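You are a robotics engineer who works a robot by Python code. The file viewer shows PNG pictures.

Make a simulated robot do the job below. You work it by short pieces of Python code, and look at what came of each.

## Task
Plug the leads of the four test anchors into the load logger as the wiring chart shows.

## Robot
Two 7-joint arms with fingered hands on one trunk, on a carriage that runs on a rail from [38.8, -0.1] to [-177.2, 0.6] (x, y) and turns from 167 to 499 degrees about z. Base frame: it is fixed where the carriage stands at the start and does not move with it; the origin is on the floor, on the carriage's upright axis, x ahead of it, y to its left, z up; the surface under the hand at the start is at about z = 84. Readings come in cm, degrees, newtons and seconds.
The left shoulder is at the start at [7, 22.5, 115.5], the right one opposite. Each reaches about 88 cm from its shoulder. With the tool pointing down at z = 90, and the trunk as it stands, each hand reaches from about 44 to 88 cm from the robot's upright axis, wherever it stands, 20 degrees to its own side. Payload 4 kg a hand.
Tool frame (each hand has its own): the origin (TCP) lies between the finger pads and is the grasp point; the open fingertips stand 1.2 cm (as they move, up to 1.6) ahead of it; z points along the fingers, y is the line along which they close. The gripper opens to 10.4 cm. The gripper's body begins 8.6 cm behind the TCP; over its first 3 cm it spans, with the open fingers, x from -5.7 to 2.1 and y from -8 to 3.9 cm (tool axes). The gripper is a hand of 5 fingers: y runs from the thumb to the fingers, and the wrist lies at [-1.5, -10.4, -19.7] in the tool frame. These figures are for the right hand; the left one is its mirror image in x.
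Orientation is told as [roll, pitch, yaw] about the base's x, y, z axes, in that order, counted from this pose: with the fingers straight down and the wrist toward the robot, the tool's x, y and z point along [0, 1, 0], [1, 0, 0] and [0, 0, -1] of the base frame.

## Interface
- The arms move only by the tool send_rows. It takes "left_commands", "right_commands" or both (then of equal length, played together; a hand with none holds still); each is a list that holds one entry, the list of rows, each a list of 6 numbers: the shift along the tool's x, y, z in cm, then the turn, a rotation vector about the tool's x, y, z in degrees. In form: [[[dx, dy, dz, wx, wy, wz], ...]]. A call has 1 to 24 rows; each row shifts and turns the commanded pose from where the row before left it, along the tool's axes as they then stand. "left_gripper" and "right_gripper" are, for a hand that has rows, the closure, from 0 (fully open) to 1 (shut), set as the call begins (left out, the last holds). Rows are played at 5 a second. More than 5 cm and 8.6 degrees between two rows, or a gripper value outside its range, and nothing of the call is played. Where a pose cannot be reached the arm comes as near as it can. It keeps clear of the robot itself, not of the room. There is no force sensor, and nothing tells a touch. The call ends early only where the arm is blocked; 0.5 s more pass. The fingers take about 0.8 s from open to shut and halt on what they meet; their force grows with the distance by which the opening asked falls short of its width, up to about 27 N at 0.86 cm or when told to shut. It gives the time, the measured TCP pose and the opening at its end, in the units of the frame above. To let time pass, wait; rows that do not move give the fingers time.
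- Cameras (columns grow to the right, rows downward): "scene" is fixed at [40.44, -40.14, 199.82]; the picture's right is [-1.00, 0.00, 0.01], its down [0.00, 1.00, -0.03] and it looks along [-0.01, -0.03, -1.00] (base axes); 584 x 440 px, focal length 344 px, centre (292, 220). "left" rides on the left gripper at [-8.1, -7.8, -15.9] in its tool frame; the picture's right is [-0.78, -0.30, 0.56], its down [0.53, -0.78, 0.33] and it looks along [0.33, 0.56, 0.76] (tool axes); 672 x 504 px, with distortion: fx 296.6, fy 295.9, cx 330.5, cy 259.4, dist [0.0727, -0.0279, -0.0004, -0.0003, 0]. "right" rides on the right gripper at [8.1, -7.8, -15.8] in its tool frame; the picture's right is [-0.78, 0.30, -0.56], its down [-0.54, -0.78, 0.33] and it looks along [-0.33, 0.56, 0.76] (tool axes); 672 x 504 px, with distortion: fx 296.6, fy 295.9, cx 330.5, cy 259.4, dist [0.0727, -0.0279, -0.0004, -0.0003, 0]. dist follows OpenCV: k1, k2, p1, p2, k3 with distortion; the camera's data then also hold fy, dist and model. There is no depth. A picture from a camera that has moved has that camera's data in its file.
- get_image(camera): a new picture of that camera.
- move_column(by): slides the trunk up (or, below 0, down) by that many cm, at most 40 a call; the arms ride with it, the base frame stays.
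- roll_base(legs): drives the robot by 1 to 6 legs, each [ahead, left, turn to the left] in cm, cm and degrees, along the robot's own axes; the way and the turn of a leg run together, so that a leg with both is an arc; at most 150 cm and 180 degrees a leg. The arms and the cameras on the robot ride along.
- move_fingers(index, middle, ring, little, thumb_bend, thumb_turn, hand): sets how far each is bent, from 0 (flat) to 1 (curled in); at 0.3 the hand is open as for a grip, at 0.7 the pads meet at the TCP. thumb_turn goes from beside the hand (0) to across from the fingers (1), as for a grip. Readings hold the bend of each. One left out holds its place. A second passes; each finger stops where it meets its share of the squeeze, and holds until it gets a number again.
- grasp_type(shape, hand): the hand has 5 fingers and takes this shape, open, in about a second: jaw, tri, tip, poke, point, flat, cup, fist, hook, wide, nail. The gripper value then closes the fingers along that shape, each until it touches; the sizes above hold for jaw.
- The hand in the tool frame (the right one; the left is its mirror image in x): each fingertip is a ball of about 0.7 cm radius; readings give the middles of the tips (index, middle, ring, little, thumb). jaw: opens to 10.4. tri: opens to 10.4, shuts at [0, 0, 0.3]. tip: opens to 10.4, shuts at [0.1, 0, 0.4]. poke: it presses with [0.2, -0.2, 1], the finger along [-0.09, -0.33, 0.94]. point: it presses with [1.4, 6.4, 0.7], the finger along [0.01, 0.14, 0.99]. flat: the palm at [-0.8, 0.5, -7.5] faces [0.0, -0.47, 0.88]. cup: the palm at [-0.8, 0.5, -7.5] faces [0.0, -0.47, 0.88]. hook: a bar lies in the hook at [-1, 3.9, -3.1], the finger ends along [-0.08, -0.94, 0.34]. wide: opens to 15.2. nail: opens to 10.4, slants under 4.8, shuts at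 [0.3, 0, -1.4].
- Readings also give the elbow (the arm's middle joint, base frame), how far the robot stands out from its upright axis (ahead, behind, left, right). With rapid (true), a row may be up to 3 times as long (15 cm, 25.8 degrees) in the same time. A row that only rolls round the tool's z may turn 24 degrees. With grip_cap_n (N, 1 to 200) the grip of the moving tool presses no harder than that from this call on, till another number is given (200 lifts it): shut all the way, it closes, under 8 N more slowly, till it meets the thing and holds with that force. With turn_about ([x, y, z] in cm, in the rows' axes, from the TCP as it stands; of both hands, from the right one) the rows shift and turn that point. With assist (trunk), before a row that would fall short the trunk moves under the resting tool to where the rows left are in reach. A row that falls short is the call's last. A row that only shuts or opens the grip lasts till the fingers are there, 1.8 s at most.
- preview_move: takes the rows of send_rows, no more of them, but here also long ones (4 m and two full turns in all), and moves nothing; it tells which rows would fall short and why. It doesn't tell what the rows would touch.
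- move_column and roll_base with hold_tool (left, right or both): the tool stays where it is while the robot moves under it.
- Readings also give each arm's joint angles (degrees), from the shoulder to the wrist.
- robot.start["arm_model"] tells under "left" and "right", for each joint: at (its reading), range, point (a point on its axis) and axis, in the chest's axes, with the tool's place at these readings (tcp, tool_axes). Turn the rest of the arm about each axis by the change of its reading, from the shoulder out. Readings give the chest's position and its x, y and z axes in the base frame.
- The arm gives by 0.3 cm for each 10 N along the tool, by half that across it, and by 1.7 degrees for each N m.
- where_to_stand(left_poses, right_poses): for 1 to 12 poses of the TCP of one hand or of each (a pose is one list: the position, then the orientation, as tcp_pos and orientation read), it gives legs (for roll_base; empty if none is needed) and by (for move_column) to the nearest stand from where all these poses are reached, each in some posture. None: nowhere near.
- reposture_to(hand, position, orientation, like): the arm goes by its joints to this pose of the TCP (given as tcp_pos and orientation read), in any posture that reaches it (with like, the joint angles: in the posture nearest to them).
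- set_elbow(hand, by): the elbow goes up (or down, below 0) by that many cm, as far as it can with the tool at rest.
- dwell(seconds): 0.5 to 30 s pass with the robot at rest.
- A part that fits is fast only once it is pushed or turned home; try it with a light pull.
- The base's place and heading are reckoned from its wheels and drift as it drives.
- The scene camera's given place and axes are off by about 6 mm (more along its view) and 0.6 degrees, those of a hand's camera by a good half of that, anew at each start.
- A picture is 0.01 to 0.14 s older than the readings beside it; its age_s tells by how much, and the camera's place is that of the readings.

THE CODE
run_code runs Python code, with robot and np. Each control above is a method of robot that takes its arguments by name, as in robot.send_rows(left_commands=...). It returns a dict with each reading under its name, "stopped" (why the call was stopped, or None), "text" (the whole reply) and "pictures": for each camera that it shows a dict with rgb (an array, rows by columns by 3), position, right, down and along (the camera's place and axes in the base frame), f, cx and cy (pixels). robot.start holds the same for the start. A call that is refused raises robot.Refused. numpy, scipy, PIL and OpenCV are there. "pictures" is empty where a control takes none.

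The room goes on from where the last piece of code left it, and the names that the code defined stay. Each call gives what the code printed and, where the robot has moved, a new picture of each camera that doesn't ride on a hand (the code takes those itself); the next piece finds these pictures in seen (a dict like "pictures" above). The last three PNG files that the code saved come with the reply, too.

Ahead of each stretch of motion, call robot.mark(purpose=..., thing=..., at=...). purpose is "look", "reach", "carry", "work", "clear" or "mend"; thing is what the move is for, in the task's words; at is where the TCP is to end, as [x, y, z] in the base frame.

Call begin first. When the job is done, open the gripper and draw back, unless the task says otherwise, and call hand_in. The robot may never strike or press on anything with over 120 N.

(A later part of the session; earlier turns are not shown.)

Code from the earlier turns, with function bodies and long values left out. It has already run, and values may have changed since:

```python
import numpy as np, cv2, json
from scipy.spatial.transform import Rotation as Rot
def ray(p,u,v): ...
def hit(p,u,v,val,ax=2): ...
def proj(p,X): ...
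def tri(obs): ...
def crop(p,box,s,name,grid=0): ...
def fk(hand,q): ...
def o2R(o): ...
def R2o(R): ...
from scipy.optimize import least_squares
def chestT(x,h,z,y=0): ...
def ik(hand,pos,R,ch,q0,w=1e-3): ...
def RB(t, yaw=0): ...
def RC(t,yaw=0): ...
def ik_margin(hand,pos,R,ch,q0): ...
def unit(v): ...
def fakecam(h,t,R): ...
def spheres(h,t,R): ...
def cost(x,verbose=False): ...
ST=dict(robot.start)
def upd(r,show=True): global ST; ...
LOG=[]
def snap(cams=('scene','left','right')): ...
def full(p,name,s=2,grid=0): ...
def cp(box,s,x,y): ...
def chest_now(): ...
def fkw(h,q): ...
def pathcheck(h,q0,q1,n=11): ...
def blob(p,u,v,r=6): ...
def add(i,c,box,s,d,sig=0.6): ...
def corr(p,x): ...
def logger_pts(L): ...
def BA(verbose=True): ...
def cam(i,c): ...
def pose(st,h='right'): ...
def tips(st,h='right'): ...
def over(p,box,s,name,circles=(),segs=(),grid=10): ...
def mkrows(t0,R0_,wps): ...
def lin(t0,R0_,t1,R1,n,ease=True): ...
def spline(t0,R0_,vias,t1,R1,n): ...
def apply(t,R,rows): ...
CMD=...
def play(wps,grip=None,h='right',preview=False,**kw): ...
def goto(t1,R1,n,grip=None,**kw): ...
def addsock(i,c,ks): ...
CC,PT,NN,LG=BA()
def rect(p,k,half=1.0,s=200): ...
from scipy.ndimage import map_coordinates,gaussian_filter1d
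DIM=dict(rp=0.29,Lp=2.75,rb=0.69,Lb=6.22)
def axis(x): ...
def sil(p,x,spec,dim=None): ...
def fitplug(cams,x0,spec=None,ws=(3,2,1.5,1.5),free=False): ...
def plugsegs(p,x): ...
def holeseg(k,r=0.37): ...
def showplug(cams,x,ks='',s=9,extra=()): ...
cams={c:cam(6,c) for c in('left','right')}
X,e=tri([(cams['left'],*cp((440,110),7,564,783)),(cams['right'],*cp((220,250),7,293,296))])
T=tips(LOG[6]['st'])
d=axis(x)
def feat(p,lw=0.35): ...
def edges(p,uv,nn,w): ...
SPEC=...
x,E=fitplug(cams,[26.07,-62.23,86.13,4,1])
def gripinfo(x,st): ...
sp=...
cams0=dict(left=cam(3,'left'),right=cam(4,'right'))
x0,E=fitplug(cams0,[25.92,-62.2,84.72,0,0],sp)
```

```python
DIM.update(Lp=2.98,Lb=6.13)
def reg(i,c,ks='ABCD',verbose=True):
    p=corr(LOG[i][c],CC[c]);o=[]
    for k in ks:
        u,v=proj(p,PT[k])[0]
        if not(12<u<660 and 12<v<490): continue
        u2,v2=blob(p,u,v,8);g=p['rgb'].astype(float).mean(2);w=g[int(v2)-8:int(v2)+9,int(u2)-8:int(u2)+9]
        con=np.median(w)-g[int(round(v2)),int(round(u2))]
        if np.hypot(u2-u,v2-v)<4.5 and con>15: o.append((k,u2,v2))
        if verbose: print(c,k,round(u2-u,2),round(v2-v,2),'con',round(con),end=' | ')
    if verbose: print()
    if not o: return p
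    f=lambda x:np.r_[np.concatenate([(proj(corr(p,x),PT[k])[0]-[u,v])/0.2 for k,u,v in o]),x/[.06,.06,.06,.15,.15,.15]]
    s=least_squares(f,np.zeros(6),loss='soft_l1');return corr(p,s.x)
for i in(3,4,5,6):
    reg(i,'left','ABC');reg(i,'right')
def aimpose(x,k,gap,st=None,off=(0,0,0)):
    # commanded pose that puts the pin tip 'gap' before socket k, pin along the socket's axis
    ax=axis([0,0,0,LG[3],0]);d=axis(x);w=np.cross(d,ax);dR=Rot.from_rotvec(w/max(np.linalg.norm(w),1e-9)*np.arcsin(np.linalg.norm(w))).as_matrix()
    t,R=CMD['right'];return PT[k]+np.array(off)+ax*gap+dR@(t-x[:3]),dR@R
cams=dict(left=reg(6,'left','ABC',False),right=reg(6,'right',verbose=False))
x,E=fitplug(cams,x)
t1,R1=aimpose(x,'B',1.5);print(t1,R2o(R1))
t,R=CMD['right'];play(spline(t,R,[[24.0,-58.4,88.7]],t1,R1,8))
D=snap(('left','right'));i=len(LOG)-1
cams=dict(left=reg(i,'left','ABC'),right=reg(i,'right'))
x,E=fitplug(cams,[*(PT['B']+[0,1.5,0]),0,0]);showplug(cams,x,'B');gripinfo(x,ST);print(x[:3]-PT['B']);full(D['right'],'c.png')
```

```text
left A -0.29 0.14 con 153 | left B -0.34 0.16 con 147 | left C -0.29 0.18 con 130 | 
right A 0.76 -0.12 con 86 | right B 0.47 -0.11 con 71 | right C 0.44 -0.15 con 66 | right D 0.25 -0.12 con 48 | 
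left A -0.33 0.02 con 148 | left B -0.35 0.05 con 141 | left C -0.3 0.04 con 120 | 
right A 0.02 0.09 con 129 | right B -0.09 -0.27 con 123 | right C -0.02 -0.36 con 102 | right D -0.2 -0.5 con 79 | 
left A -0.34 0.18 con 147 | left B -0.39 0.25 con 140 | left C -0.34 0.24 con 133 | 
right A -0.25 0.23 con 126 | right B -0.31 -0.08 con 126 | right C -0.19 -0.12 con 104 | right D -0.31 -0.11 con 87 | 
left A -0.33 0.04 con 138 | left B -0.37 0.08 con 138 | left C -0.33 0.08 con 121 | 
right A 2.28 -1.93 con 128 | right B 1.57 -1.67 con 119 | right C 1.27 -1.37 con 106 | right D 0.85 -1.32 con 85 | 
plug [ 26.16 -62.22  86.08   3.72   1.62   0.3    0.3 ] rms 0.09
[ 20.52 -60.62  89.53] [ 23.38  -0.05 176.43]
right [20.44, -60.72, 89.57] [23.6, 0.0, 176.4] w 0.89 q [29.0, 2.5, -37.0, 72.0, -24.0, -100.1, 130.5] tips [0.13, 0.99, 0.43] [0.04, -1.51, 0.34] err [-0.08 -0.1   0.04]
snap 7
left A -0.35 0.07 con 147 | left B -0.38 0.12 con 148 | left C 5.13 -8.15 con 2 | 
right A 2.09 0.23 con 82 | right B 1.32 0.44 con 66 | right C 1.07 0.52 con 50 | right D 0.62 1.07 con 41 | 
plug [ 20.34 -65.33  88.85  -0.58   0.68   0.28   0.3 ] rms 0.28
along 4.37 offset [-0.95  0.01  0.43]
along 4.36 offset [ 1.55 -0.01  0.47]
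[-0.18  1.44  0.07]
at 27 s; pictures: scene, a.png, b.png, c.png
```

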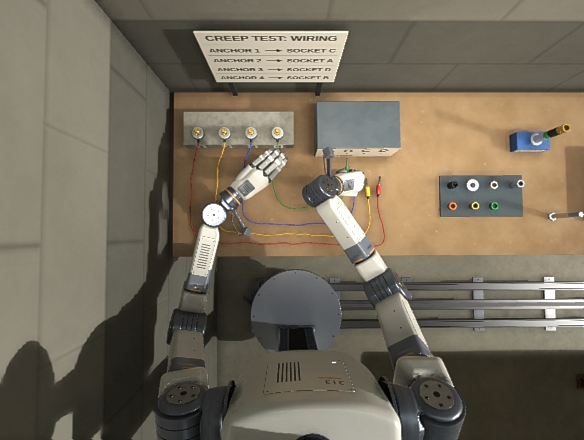

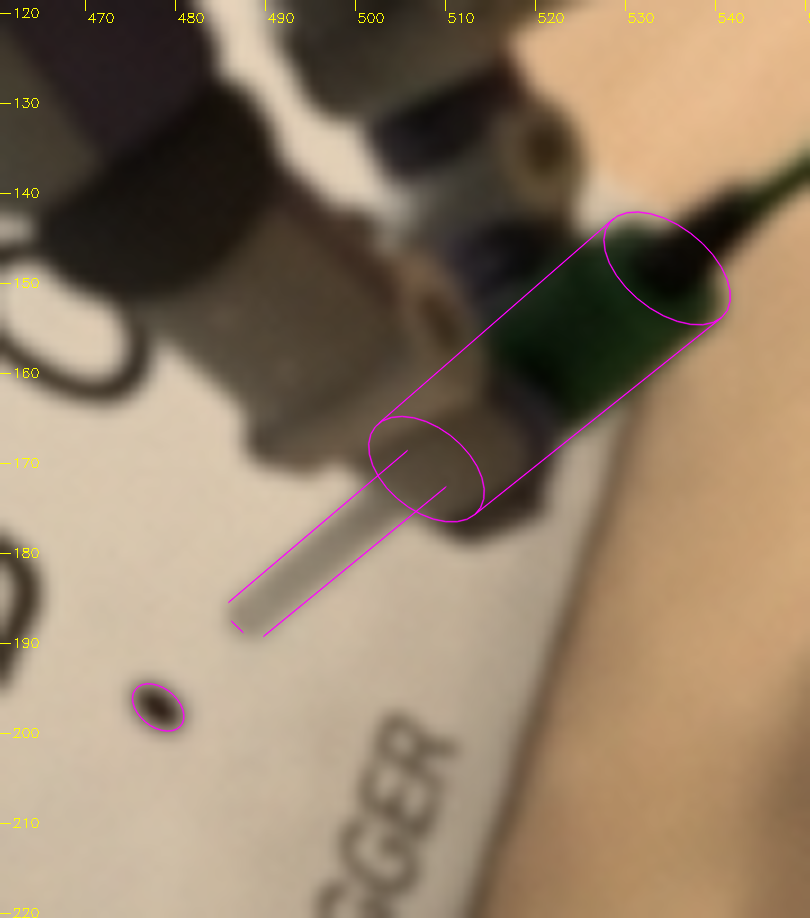

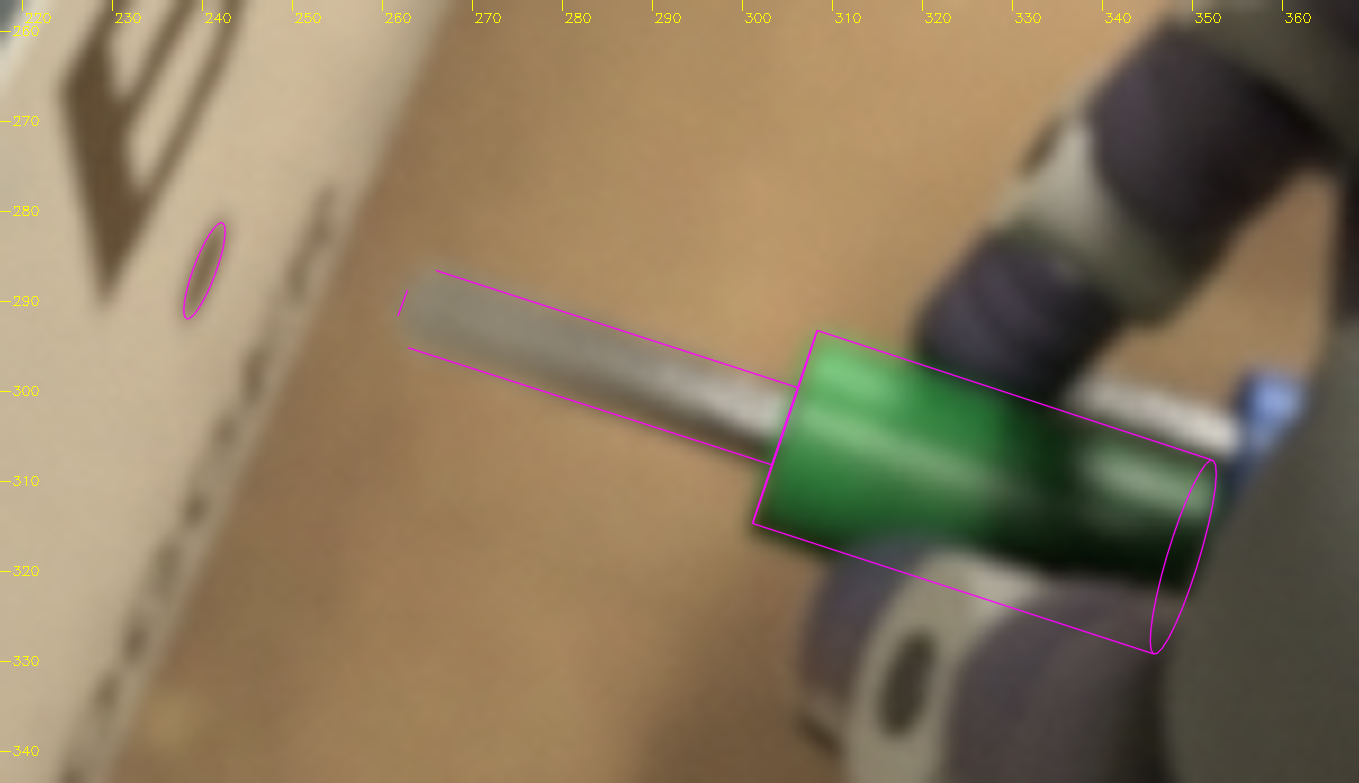

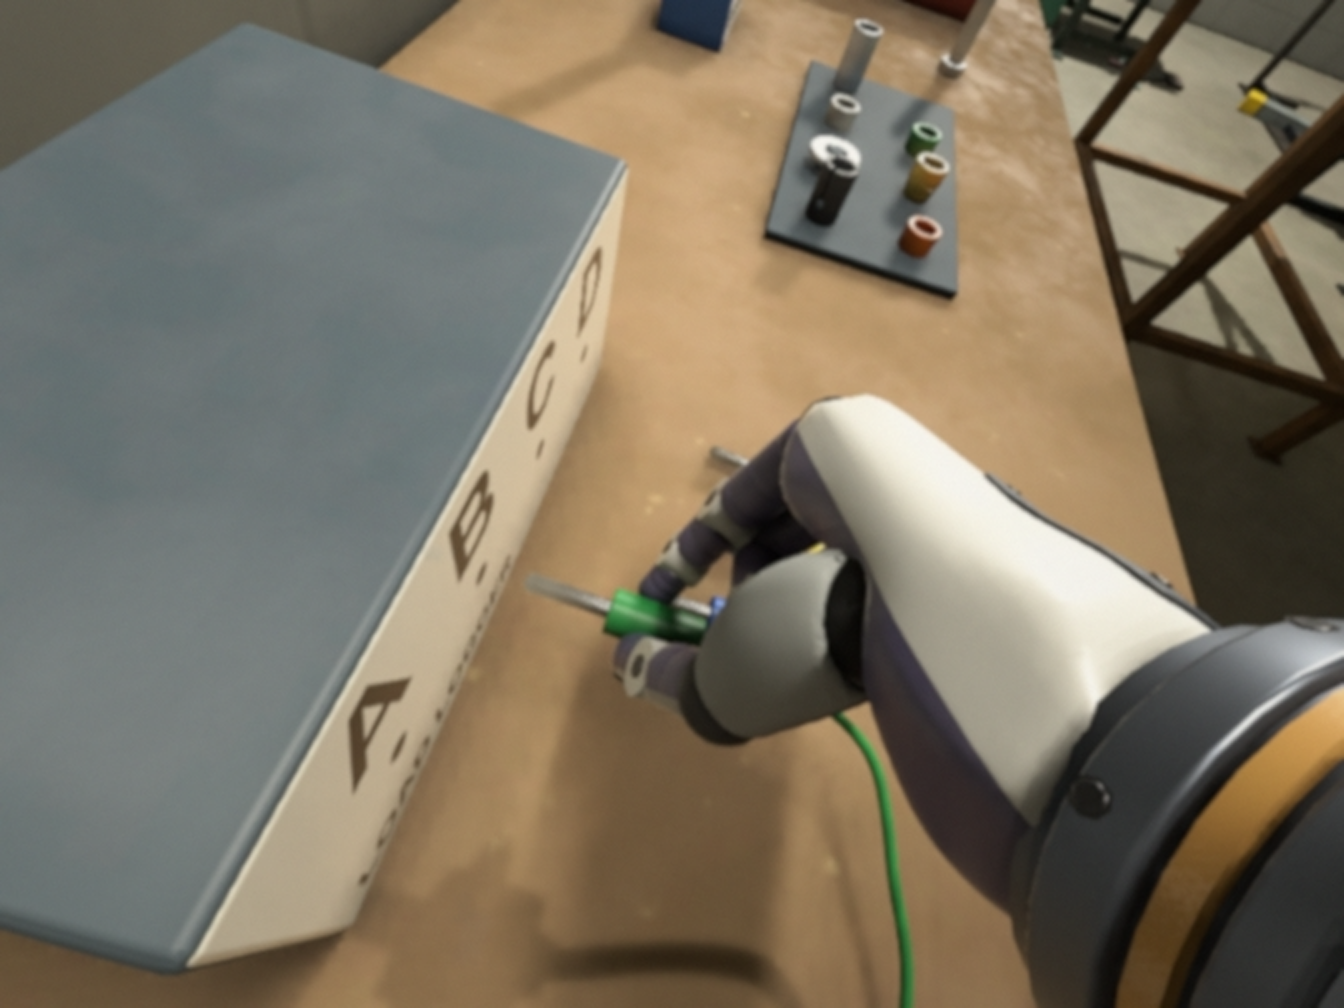

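```python
def Mof(p): return np.stack([p['right'],p['down'],p['along']],1)
def transfer(x,p0,p1):
    M=Mof(p1)@Mof(p0).T;tip=p1['position']+M@(x[:3]-p0['position']);f=-(M@axis(x))
    return np.r_[tip,np.degrees(np.arctan2(f[0],-f[1])),np.degrees(np.arcsin(f[2]))]
c6=dict(left=reg(6,'left','ABC',False),right=reg(6,'right',verbose=False));x6,_=fitplug(c6,[26.16,-62.22,86.08,3.7,1.6])
xt=transfer(x6,c6['right'],cams['right']);print('transferred',xt,xt[:3]-PT['B'])
sp=dict(left=SPEC['left'],right=SPEC['right'][:5])
x,E=fitplug(cams,xt,sp,ws=(2,1.5,1.2));print(x[:3]-PT['B']);showplug(cams,x,'B')
```

```text
plug [ 26.16 -62.22  86.08   3.7    1.61   0.3    0.3 ] rms 0.1
transferred [ 20.42 -65.33  88.79  -0.06   0.27] [-0.1   1.44  0.  ]
plug [ 20.3  -65.34  88.84  -2.02   0.18   0.28   0.3 ] rms 0.12
[-0.22  1.43  0.06]
at 27 s; pictures: a.png, b.png
```

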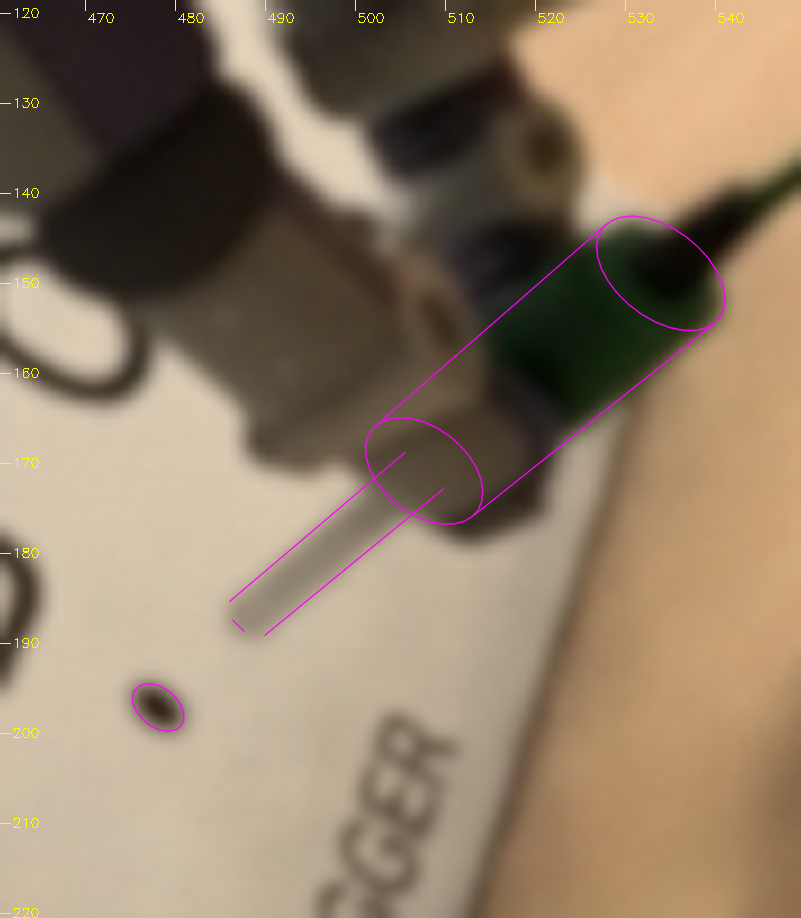

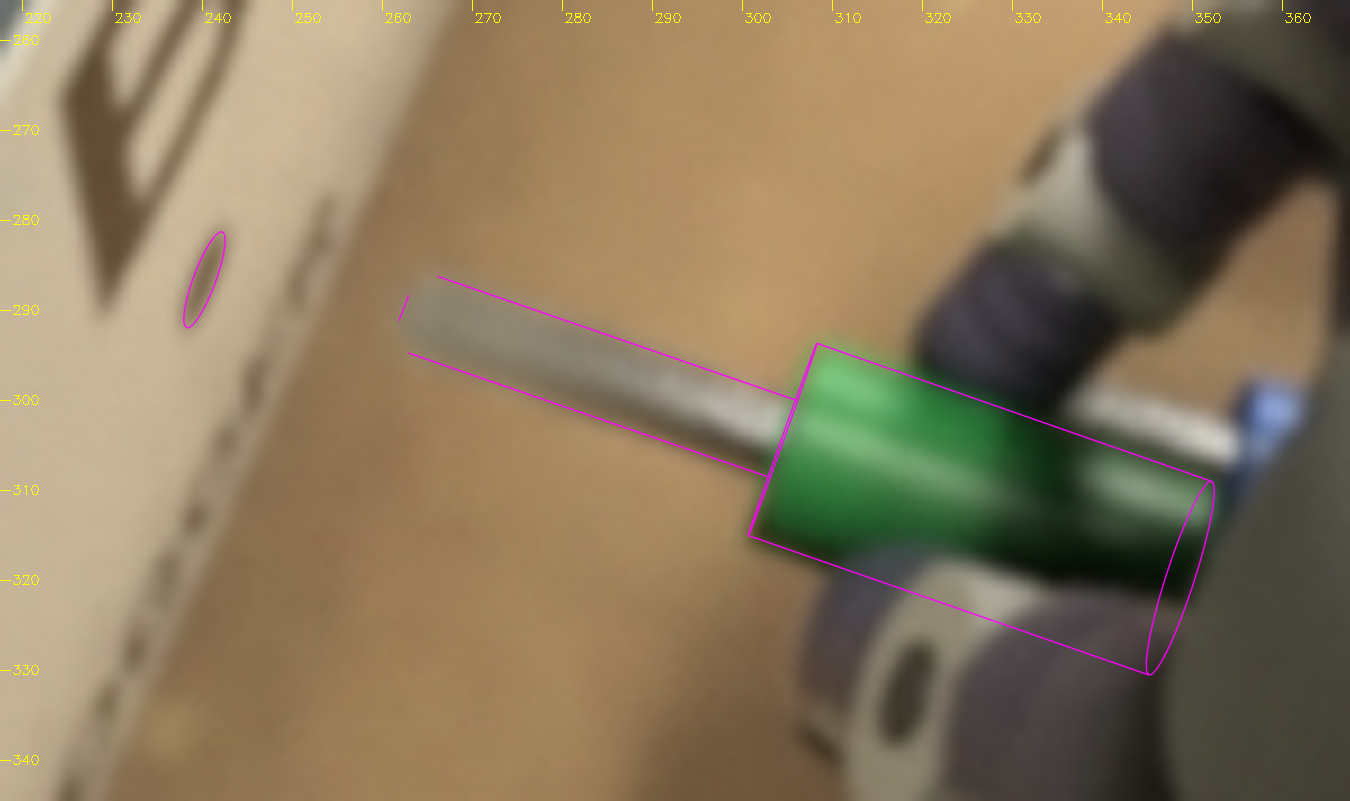

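```python
def measure(k,x0,lk='ABCD',rk='ABCD',sp_=None,show=True,ws=(2.5,1.5,1.2)):
    global cams,x,D
    D=snap(('left','right'));i=len(LOG)-1
    cams=dict(left=reg(i,'left',lk),right=reg(i,'right',rk))
    x,E=fitplug(cams,x0,sp_ or SPEC,ws);gripinfo(x,ST);print('tip - socket',x[:3]-PT[k]);D['x']=x;D['cams']=cams
    if show: showplug(cams,x,k)
    return x
t1,R1=aimpose(x,'B',0.3);goto(t1,R1,4)
measure('B',[*(PT['B']+[0,.3,0]),0,0],'A','ACD',sp);
```

```text
right [20.45, -61.64, 89.44] [23.2, 0.0, 178.4] w 0.89 q [30.3, 2.4, -36.9, 70.0, -23.3, -98.1, 128.9] tips [0.13, 0.99, 0.43] [0.04, -1.51, 0.34] err [-0.11  0.11 -0.05]
snap 8
left A -0.36 0.14 con 147 | 
right A 3.39 -0.94 con 65 | right C 2.05 -0.59 con 41 | right D 1.49 -0.13 con 30 | 
plug [ 20.5  -66.45  88.72  -0.03  -0.21   0.28   0.3 ] rms 0.17
along 4.55 offset [-1.05 -0.    0.36]
along 4.6 offset [ 1.45 -0.    0.4 ]
tip - socket [-0.02  0.32 -0.06]
at 28 s; pictures: scene, a.png, b.png
```

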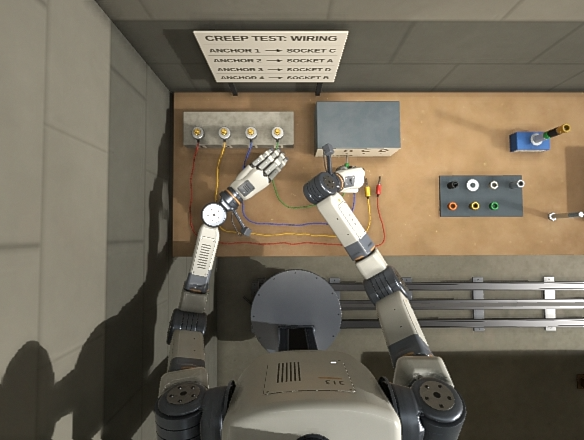

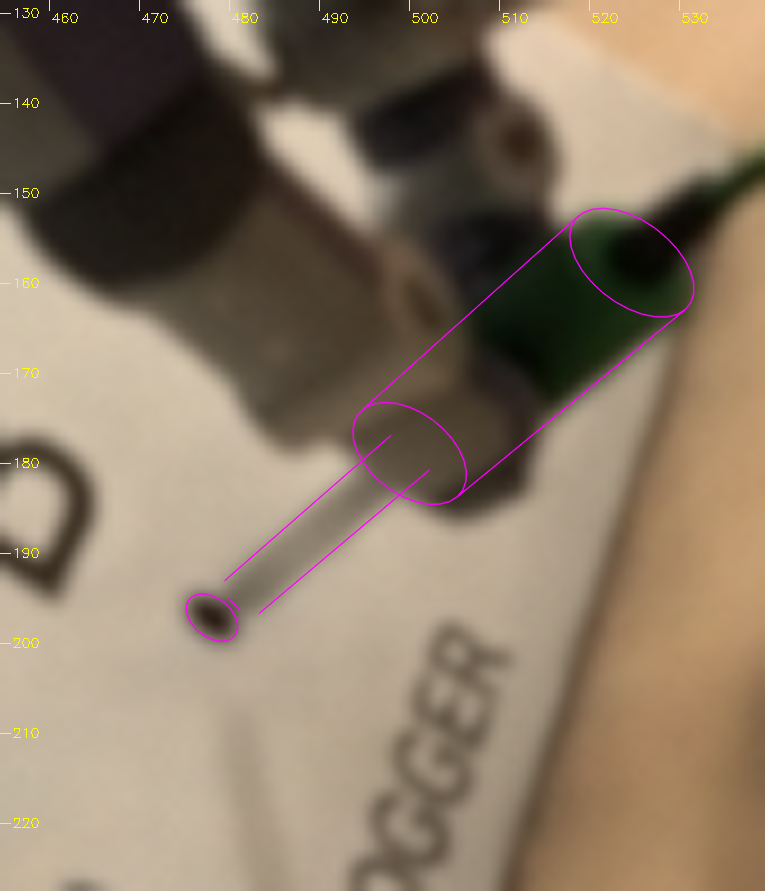

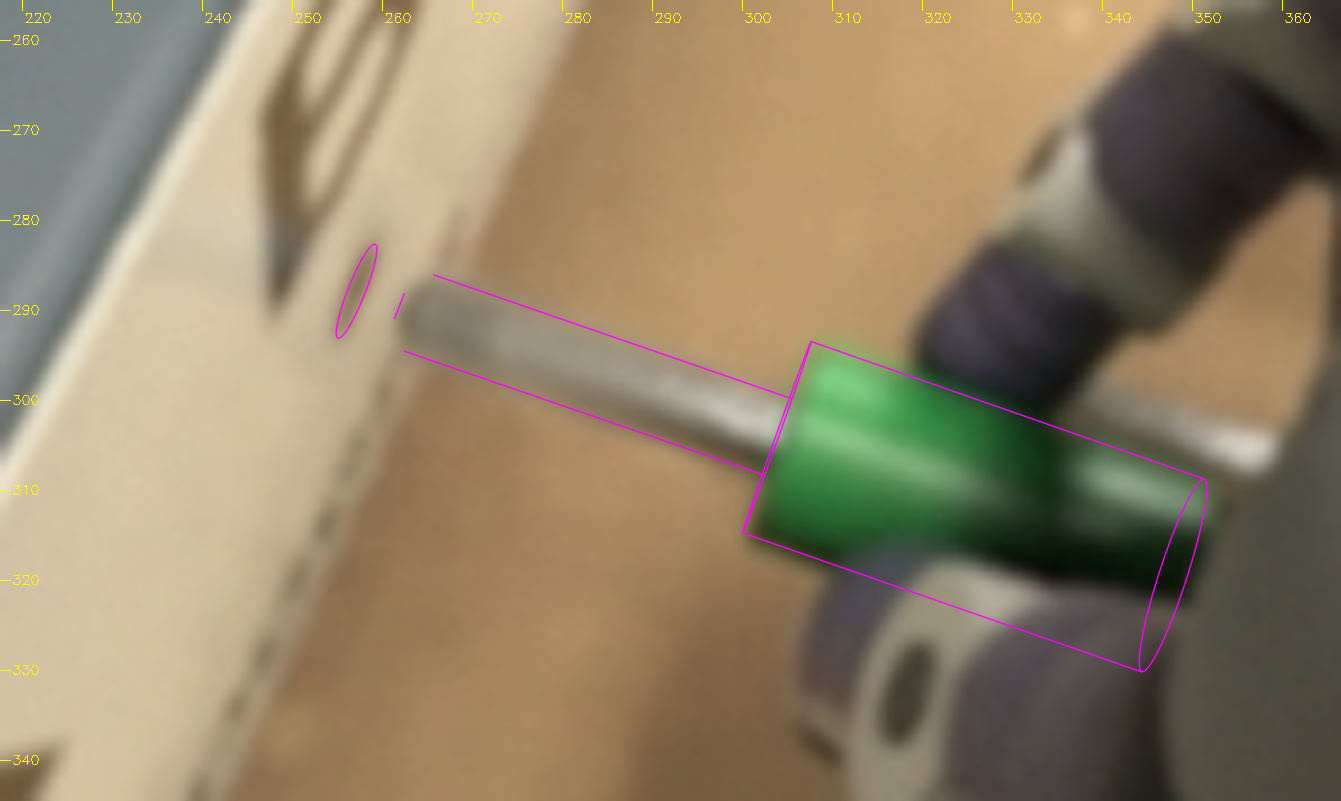

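```python
robot.mark(purpose='work',thing='plug of anchor 4 (green lead) into socket B',at=[20.57,-65.1,89.5])
t,R=CMD['right'];play([(t+[0.01,-0.25,0.04],R),(t+[0.01,-0.55,0.04],R),(t+[0.01,-0.9,0.04],R),(t+[0.01,-1.3,0.04],R)])
spin=dict(left=[('pin',1,1.5,2.3),('pin',-1,1.5,2.3),('body',1,5.4,6.0),('body',-1,5.3,5.9)],right=[('pin',1,1.4,2.8),('pin',-1,1.4,2.8),('body',1,3.25,3.75),('body',-1,3.25,3.45),('body',1,5.3,5.9)])
D=snap(('left','right'));i=len(LOG)-1;cams=dict(left=reg(i,'left','A'),right=reg(i,'right','ACD'))
xp=np.r_[PT['B']+[0,-1,0],0,0];showplug(cams,xp,'B')
```

```text
right [20.53, -63.03, 89.49] [23.2, 0.0, 178.4] w 0.89 q [32.4, 1.5, -36.4, 66.4, -23.0, -96.5, 128.8] tips [0.13, 0.99, 0.43] [0.04, -1.51, 0.34] err [-0.04  0.02 -0.04]
snap 9
left A -0.35 0.1 con 138 | 
right A 3.55 0.03 con 19 | right C 9.89 5.26 con 10 | right D 9.24 5.36 con 9 |
at 29 s; pictures: scene, a.png, b.png
```

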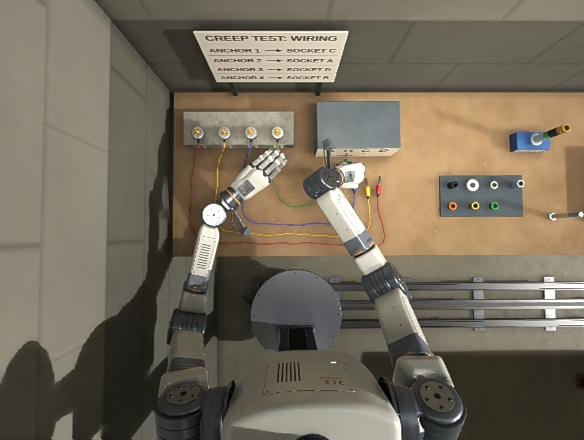

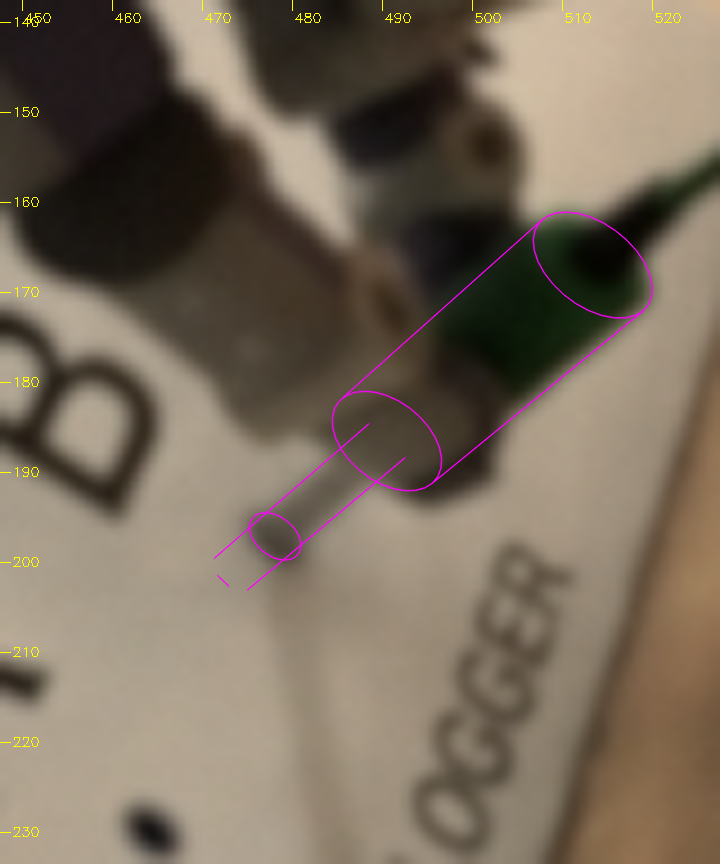

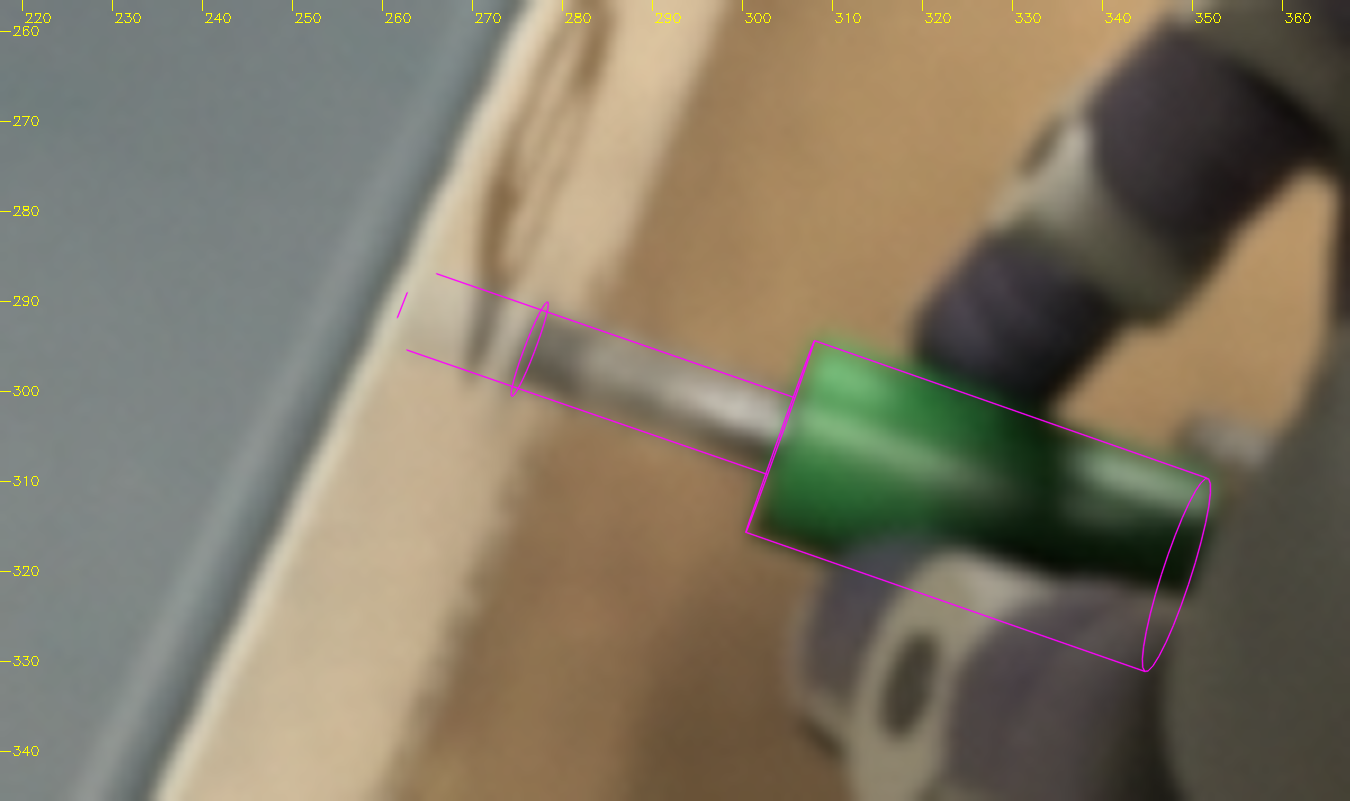

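```python
t,R=CMD['right'];goto(t+[0,-1.4,0],R,4)
D=snap(('left','right'));i=len(LOG)-1;cams=dict(left=reg(i,'left','A'),right=corr(LOG[i]['right'],CC['right']))
xp=np.r_[PT['B']+[0,-2.4,0],0,0];showplug(cams,xp,'B')
```

```text
right [20.56, -64.17, 89.54] [23.0, 0.0, 178.3] w 0.87 q [34.7, 1.0, -37.1, 62.6, -21.7, -95.4, 129.5] tips [0.06, 1.11, 0.43] [0.01, -1.46, 0.25] err [-0.01  0.28  0.01]
snap 10
left A -0.12 -1.05 con 149 |
at 30 s; pictures: scene, a.png, b.png
```

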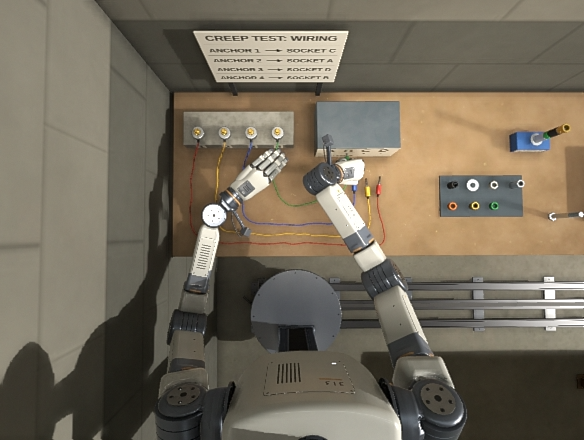

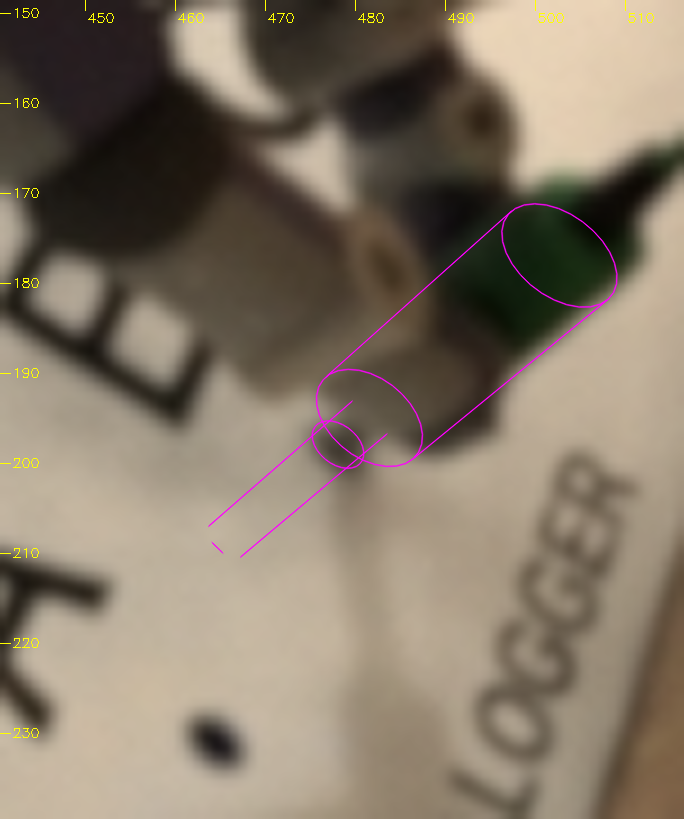

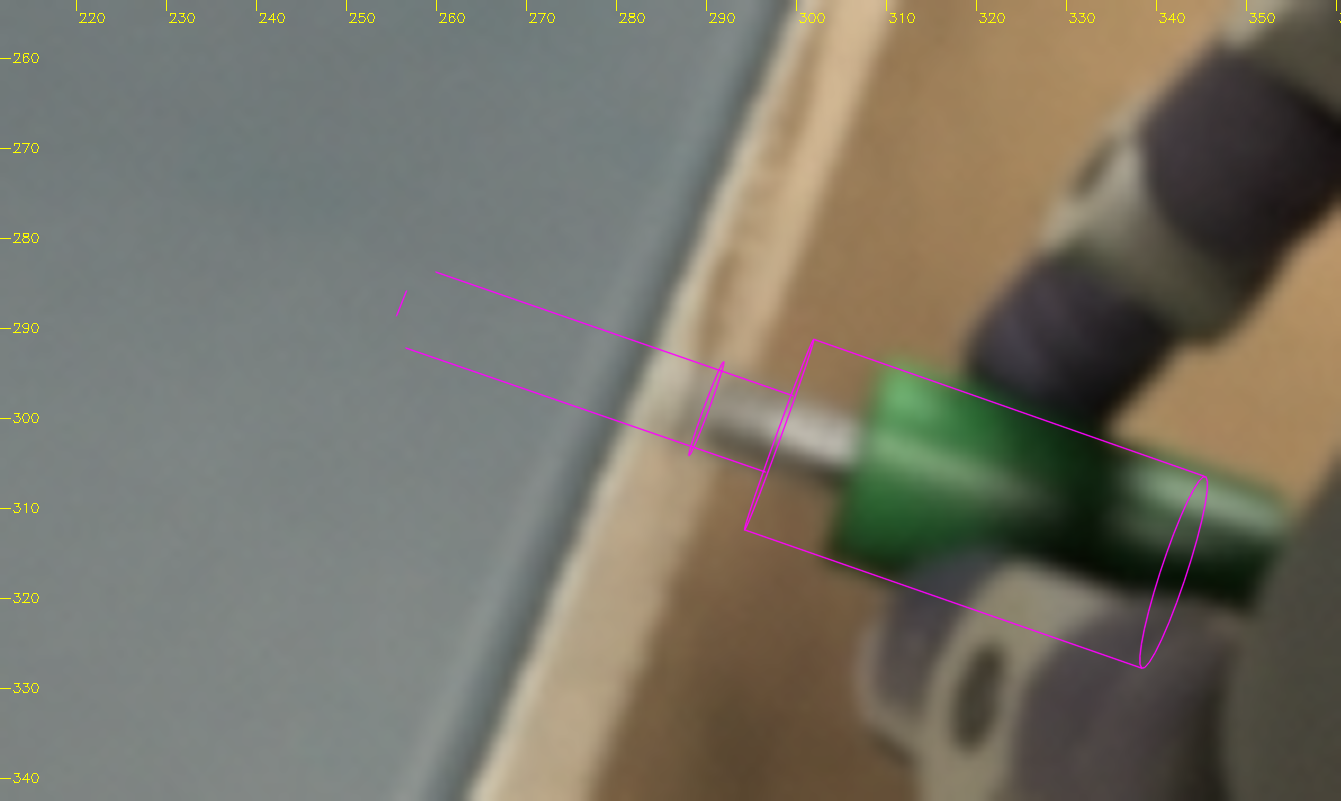

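```python
for j in (7,8,9,10):
    s=LOG[j]['st'];print(j,s['left_tcp_pos'],s['left_orientation'],s['chest position'],s['chest axes'][2],LOG[j]['left']['position'],np.round(blob(LOG[j]['left'],464.3,230,8),2),s['right_bend'],s['right_elbow'])
# background motion in the left camera: logger against anchor block
def shift(a,b,box):
    g=lambda p:p['rgb'][box[1]:box[3],box[0]:box[2]].astype(np.float32).mean(2)
    Wm=np.eye(2,3,dtype=np.float32);cc,Wm=cv2.findTransformECC(g(a),g(b),Wm,cv2.MOTION_TRANSLATION,(3,100,1e-6),None,3);return Wm[:,2],round(cc,3)
for nm,box in dict(logger=(470,215,515,290),block=(385,350,455,420),chart=(300,265,360,335)).items(): print(nm,shift(LOG[9]['left'],LOG[10]['left'],box))
crop(LOG[9]['right'],(240,250,380,360),8,'a.png',10);crop(LOG[10]['right'],(240,250,380,360),8,'b.png',10)
```

```text
7 [44.91, -61.07, 96.99] [29.9, -42.9, -160.0] [36.38, -0.17, 135.35] [0.0, -0.0001, 1.0] [ 51.43 -42.85  98.74] [464.44 230.04] [0.66, 1.0, 1.0, 1.0, 0.65, 1.0] [13.92, -25.18, 106.59]
8 [44.91, -61.07, 96.99] [29.9, -42.9, -160.0] [36.37, -0.17, 135.35] [0.0, -0.0002, 1.0] [ 51.43 -42.85  98.74] [464.4  230.08] [0.66, 1.0, 1.0, 1.0, 0.65, 1.0] [13.89, -25.95, 106.82]
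9 [44.92, -61.05, 97.0] [29.9, -42.9, -160.0] [36.38, -0.15, 135.35] [0.0001, 0.0, 1.0] [ 51.44 -42.84  98.74] [464.43 230.04] [0.66, 1.0, 1.0, 1.0, 0.65, 1.0] [14.44, -26.77, 107.34]
10 [45.09, -60.97, 97.17] [29.9, -43.1, -160.2] [36.23, 0.09, 135.28] [-0.0002, 0.0011, 1.0] [ 51.25 -42.82  98.78] [464.45 231.01] [0.66, 1.0, 1.0, 1.0, 0.65, 1.0] [15.0, -27.93, 108.39]
logger (array([-0.13,  0.92], dtype=float32), 0.943)
block (array([0.22, 0.76], dtype=float32), 0.952)
chart (array([0.33, 0.63], dtype=float32), 0.998)
at 30 s; pictures: a.png, b.png
```

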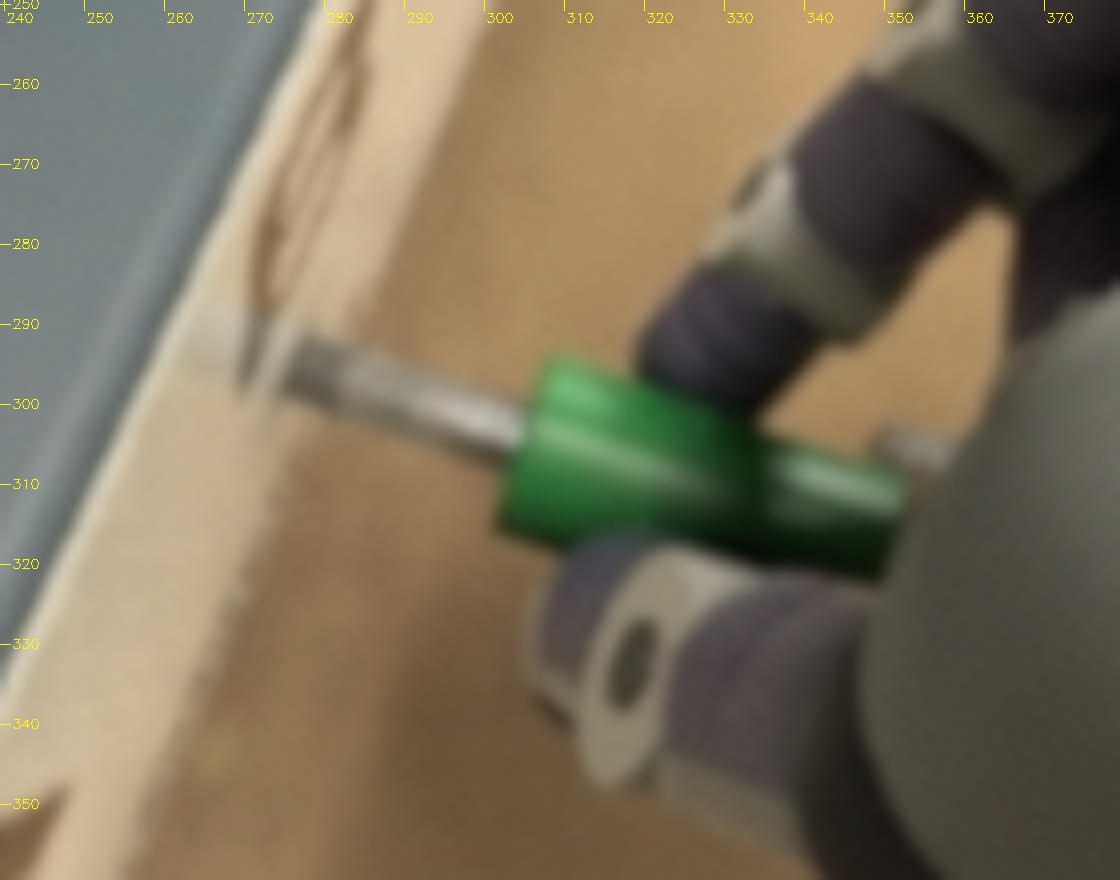

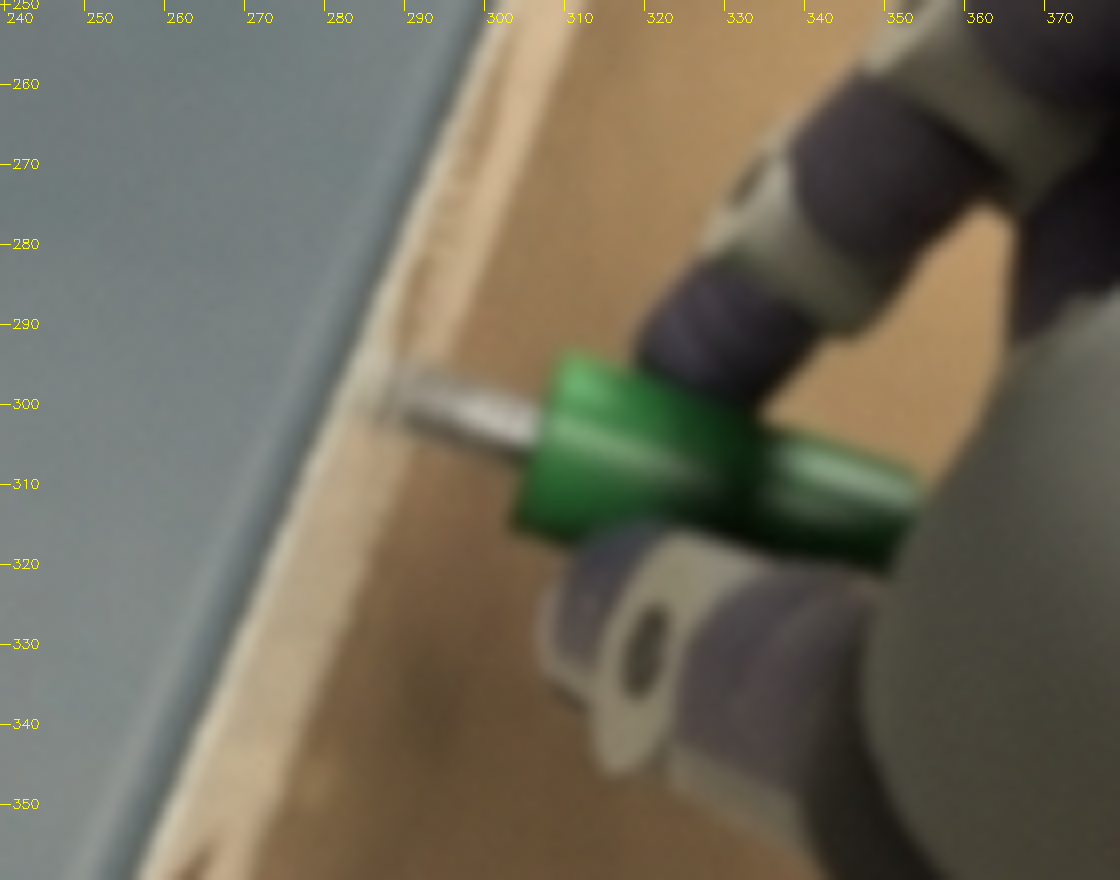

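```python
t,R=CMD['right'];goto(t+[0,-0.4,0],R,2)
D=snap(('left','right'));i=len(LOG)-1;cams=dict(left=reg(i,'left','A'),right=corr(LOG[i]['right'],CC['right']))
xp=np.r_[PT['B']+[0,-1.8,0],0,0];showplug(cams,xp,'B');crop(D['right'],(240,250,380,360),8,'b.png',10)
print(np.round(blob(D['left'],464.3,230,8),2))
```

```text
right [20.5, -64.3, 89.45] [22.8, 0.0, 178.1] w 0.86 q [35.3, 0.7, -37.0, 61.4, -21.6, -95.0, 129.5] tips [0.06, 1.11, 0.43] [0.0, -1.29, 0.24] err [-0.07  0.55 -0.08]
snap 11
left A -1.98 -0.2 con 132 | 
[464.58 231.58]
at 31 s; pictures: scene, a.png, b.png
```

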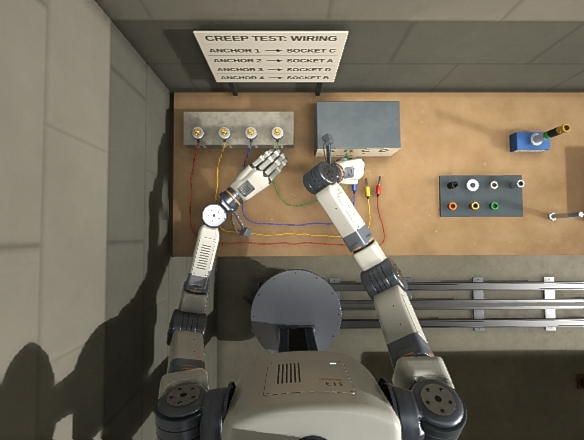

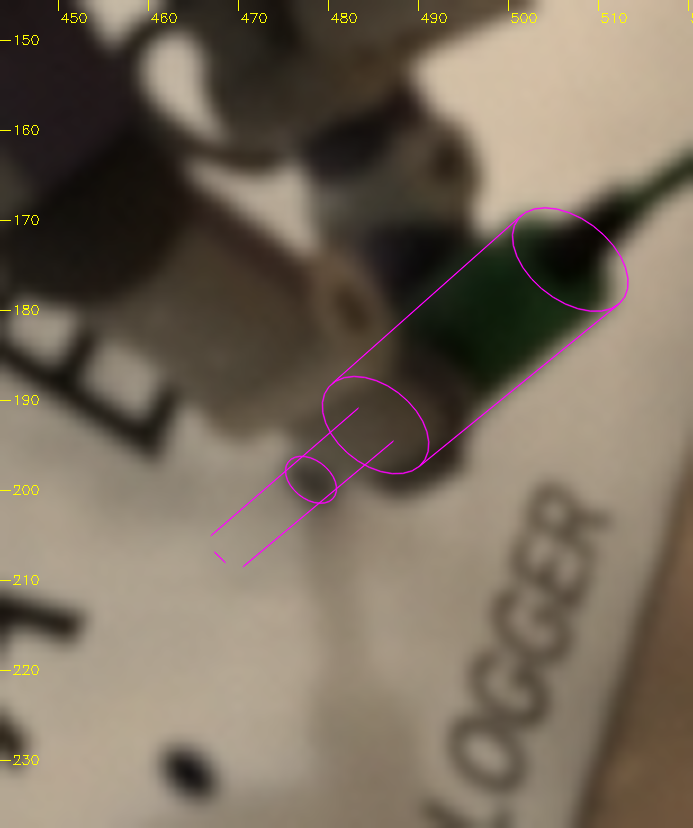

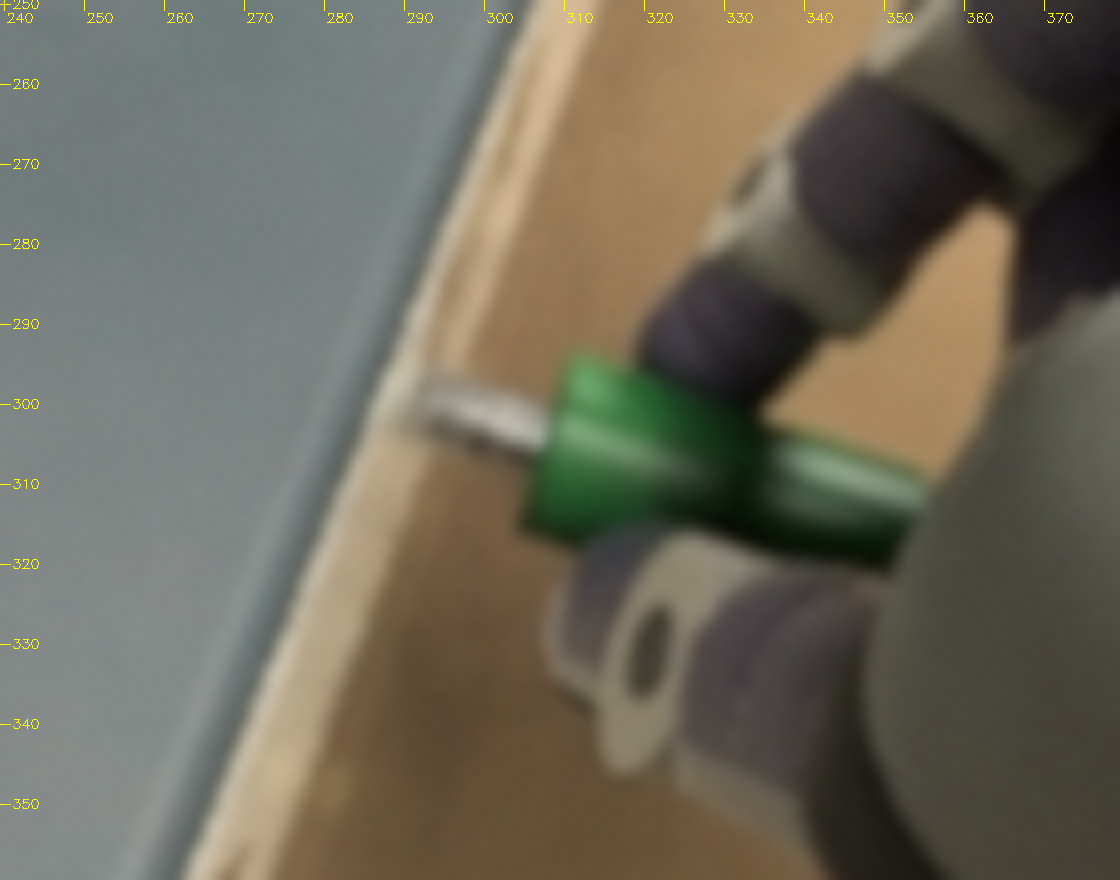

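```python
def probe(name,ref=9):
    D=snap(('left','right'));print('flex',shift(LOG[ref]['left'],D['left'],(300,265,360,335)),np.round(blob(D['left'],464.3,230,8),2));crop(D['right'],(240,250,380,360),8,name,10);return D
t,R=CMD['right'];goto(t+[0,0.95,0],R,3);D=probe('a.png')
t,R=CMD['right'];goto(t+[0,0.25,0],R,1);D=probe('b.png')
```

```text
right [20.56, -64.18, 89.49] [23.2, 0.2, 178.3] w 0.86 q [34.1, 1.2, -37.1, 63.6, -22.0, -95.5, 129.5] tips [0.17, 1.15, 0.38] [0.18, -1.45, 0.29] err [-0.01 -0.28 -0.04]
snap 12
flex (array([-0.04, -0.14], dtype=float32), 0.999) [464.51 229.77]
right [20.54, -64.16, 89.5] [23.3, 0.2, 178.5] w 0.97 q [33.9, 1.4, -37.1, 64.1, -22.1, -95.6, 129.4] tips [0.06, 0.98, 0.44] [0.26, -1.42, 0.34] err [-0.03 -0.51 -0.03]
snap 13
flex (array([-0.34, -0.31], dtype=float32), 0.992) [464.41 229.44]
at 32 s; pictures: scene, a.png, b.png
```

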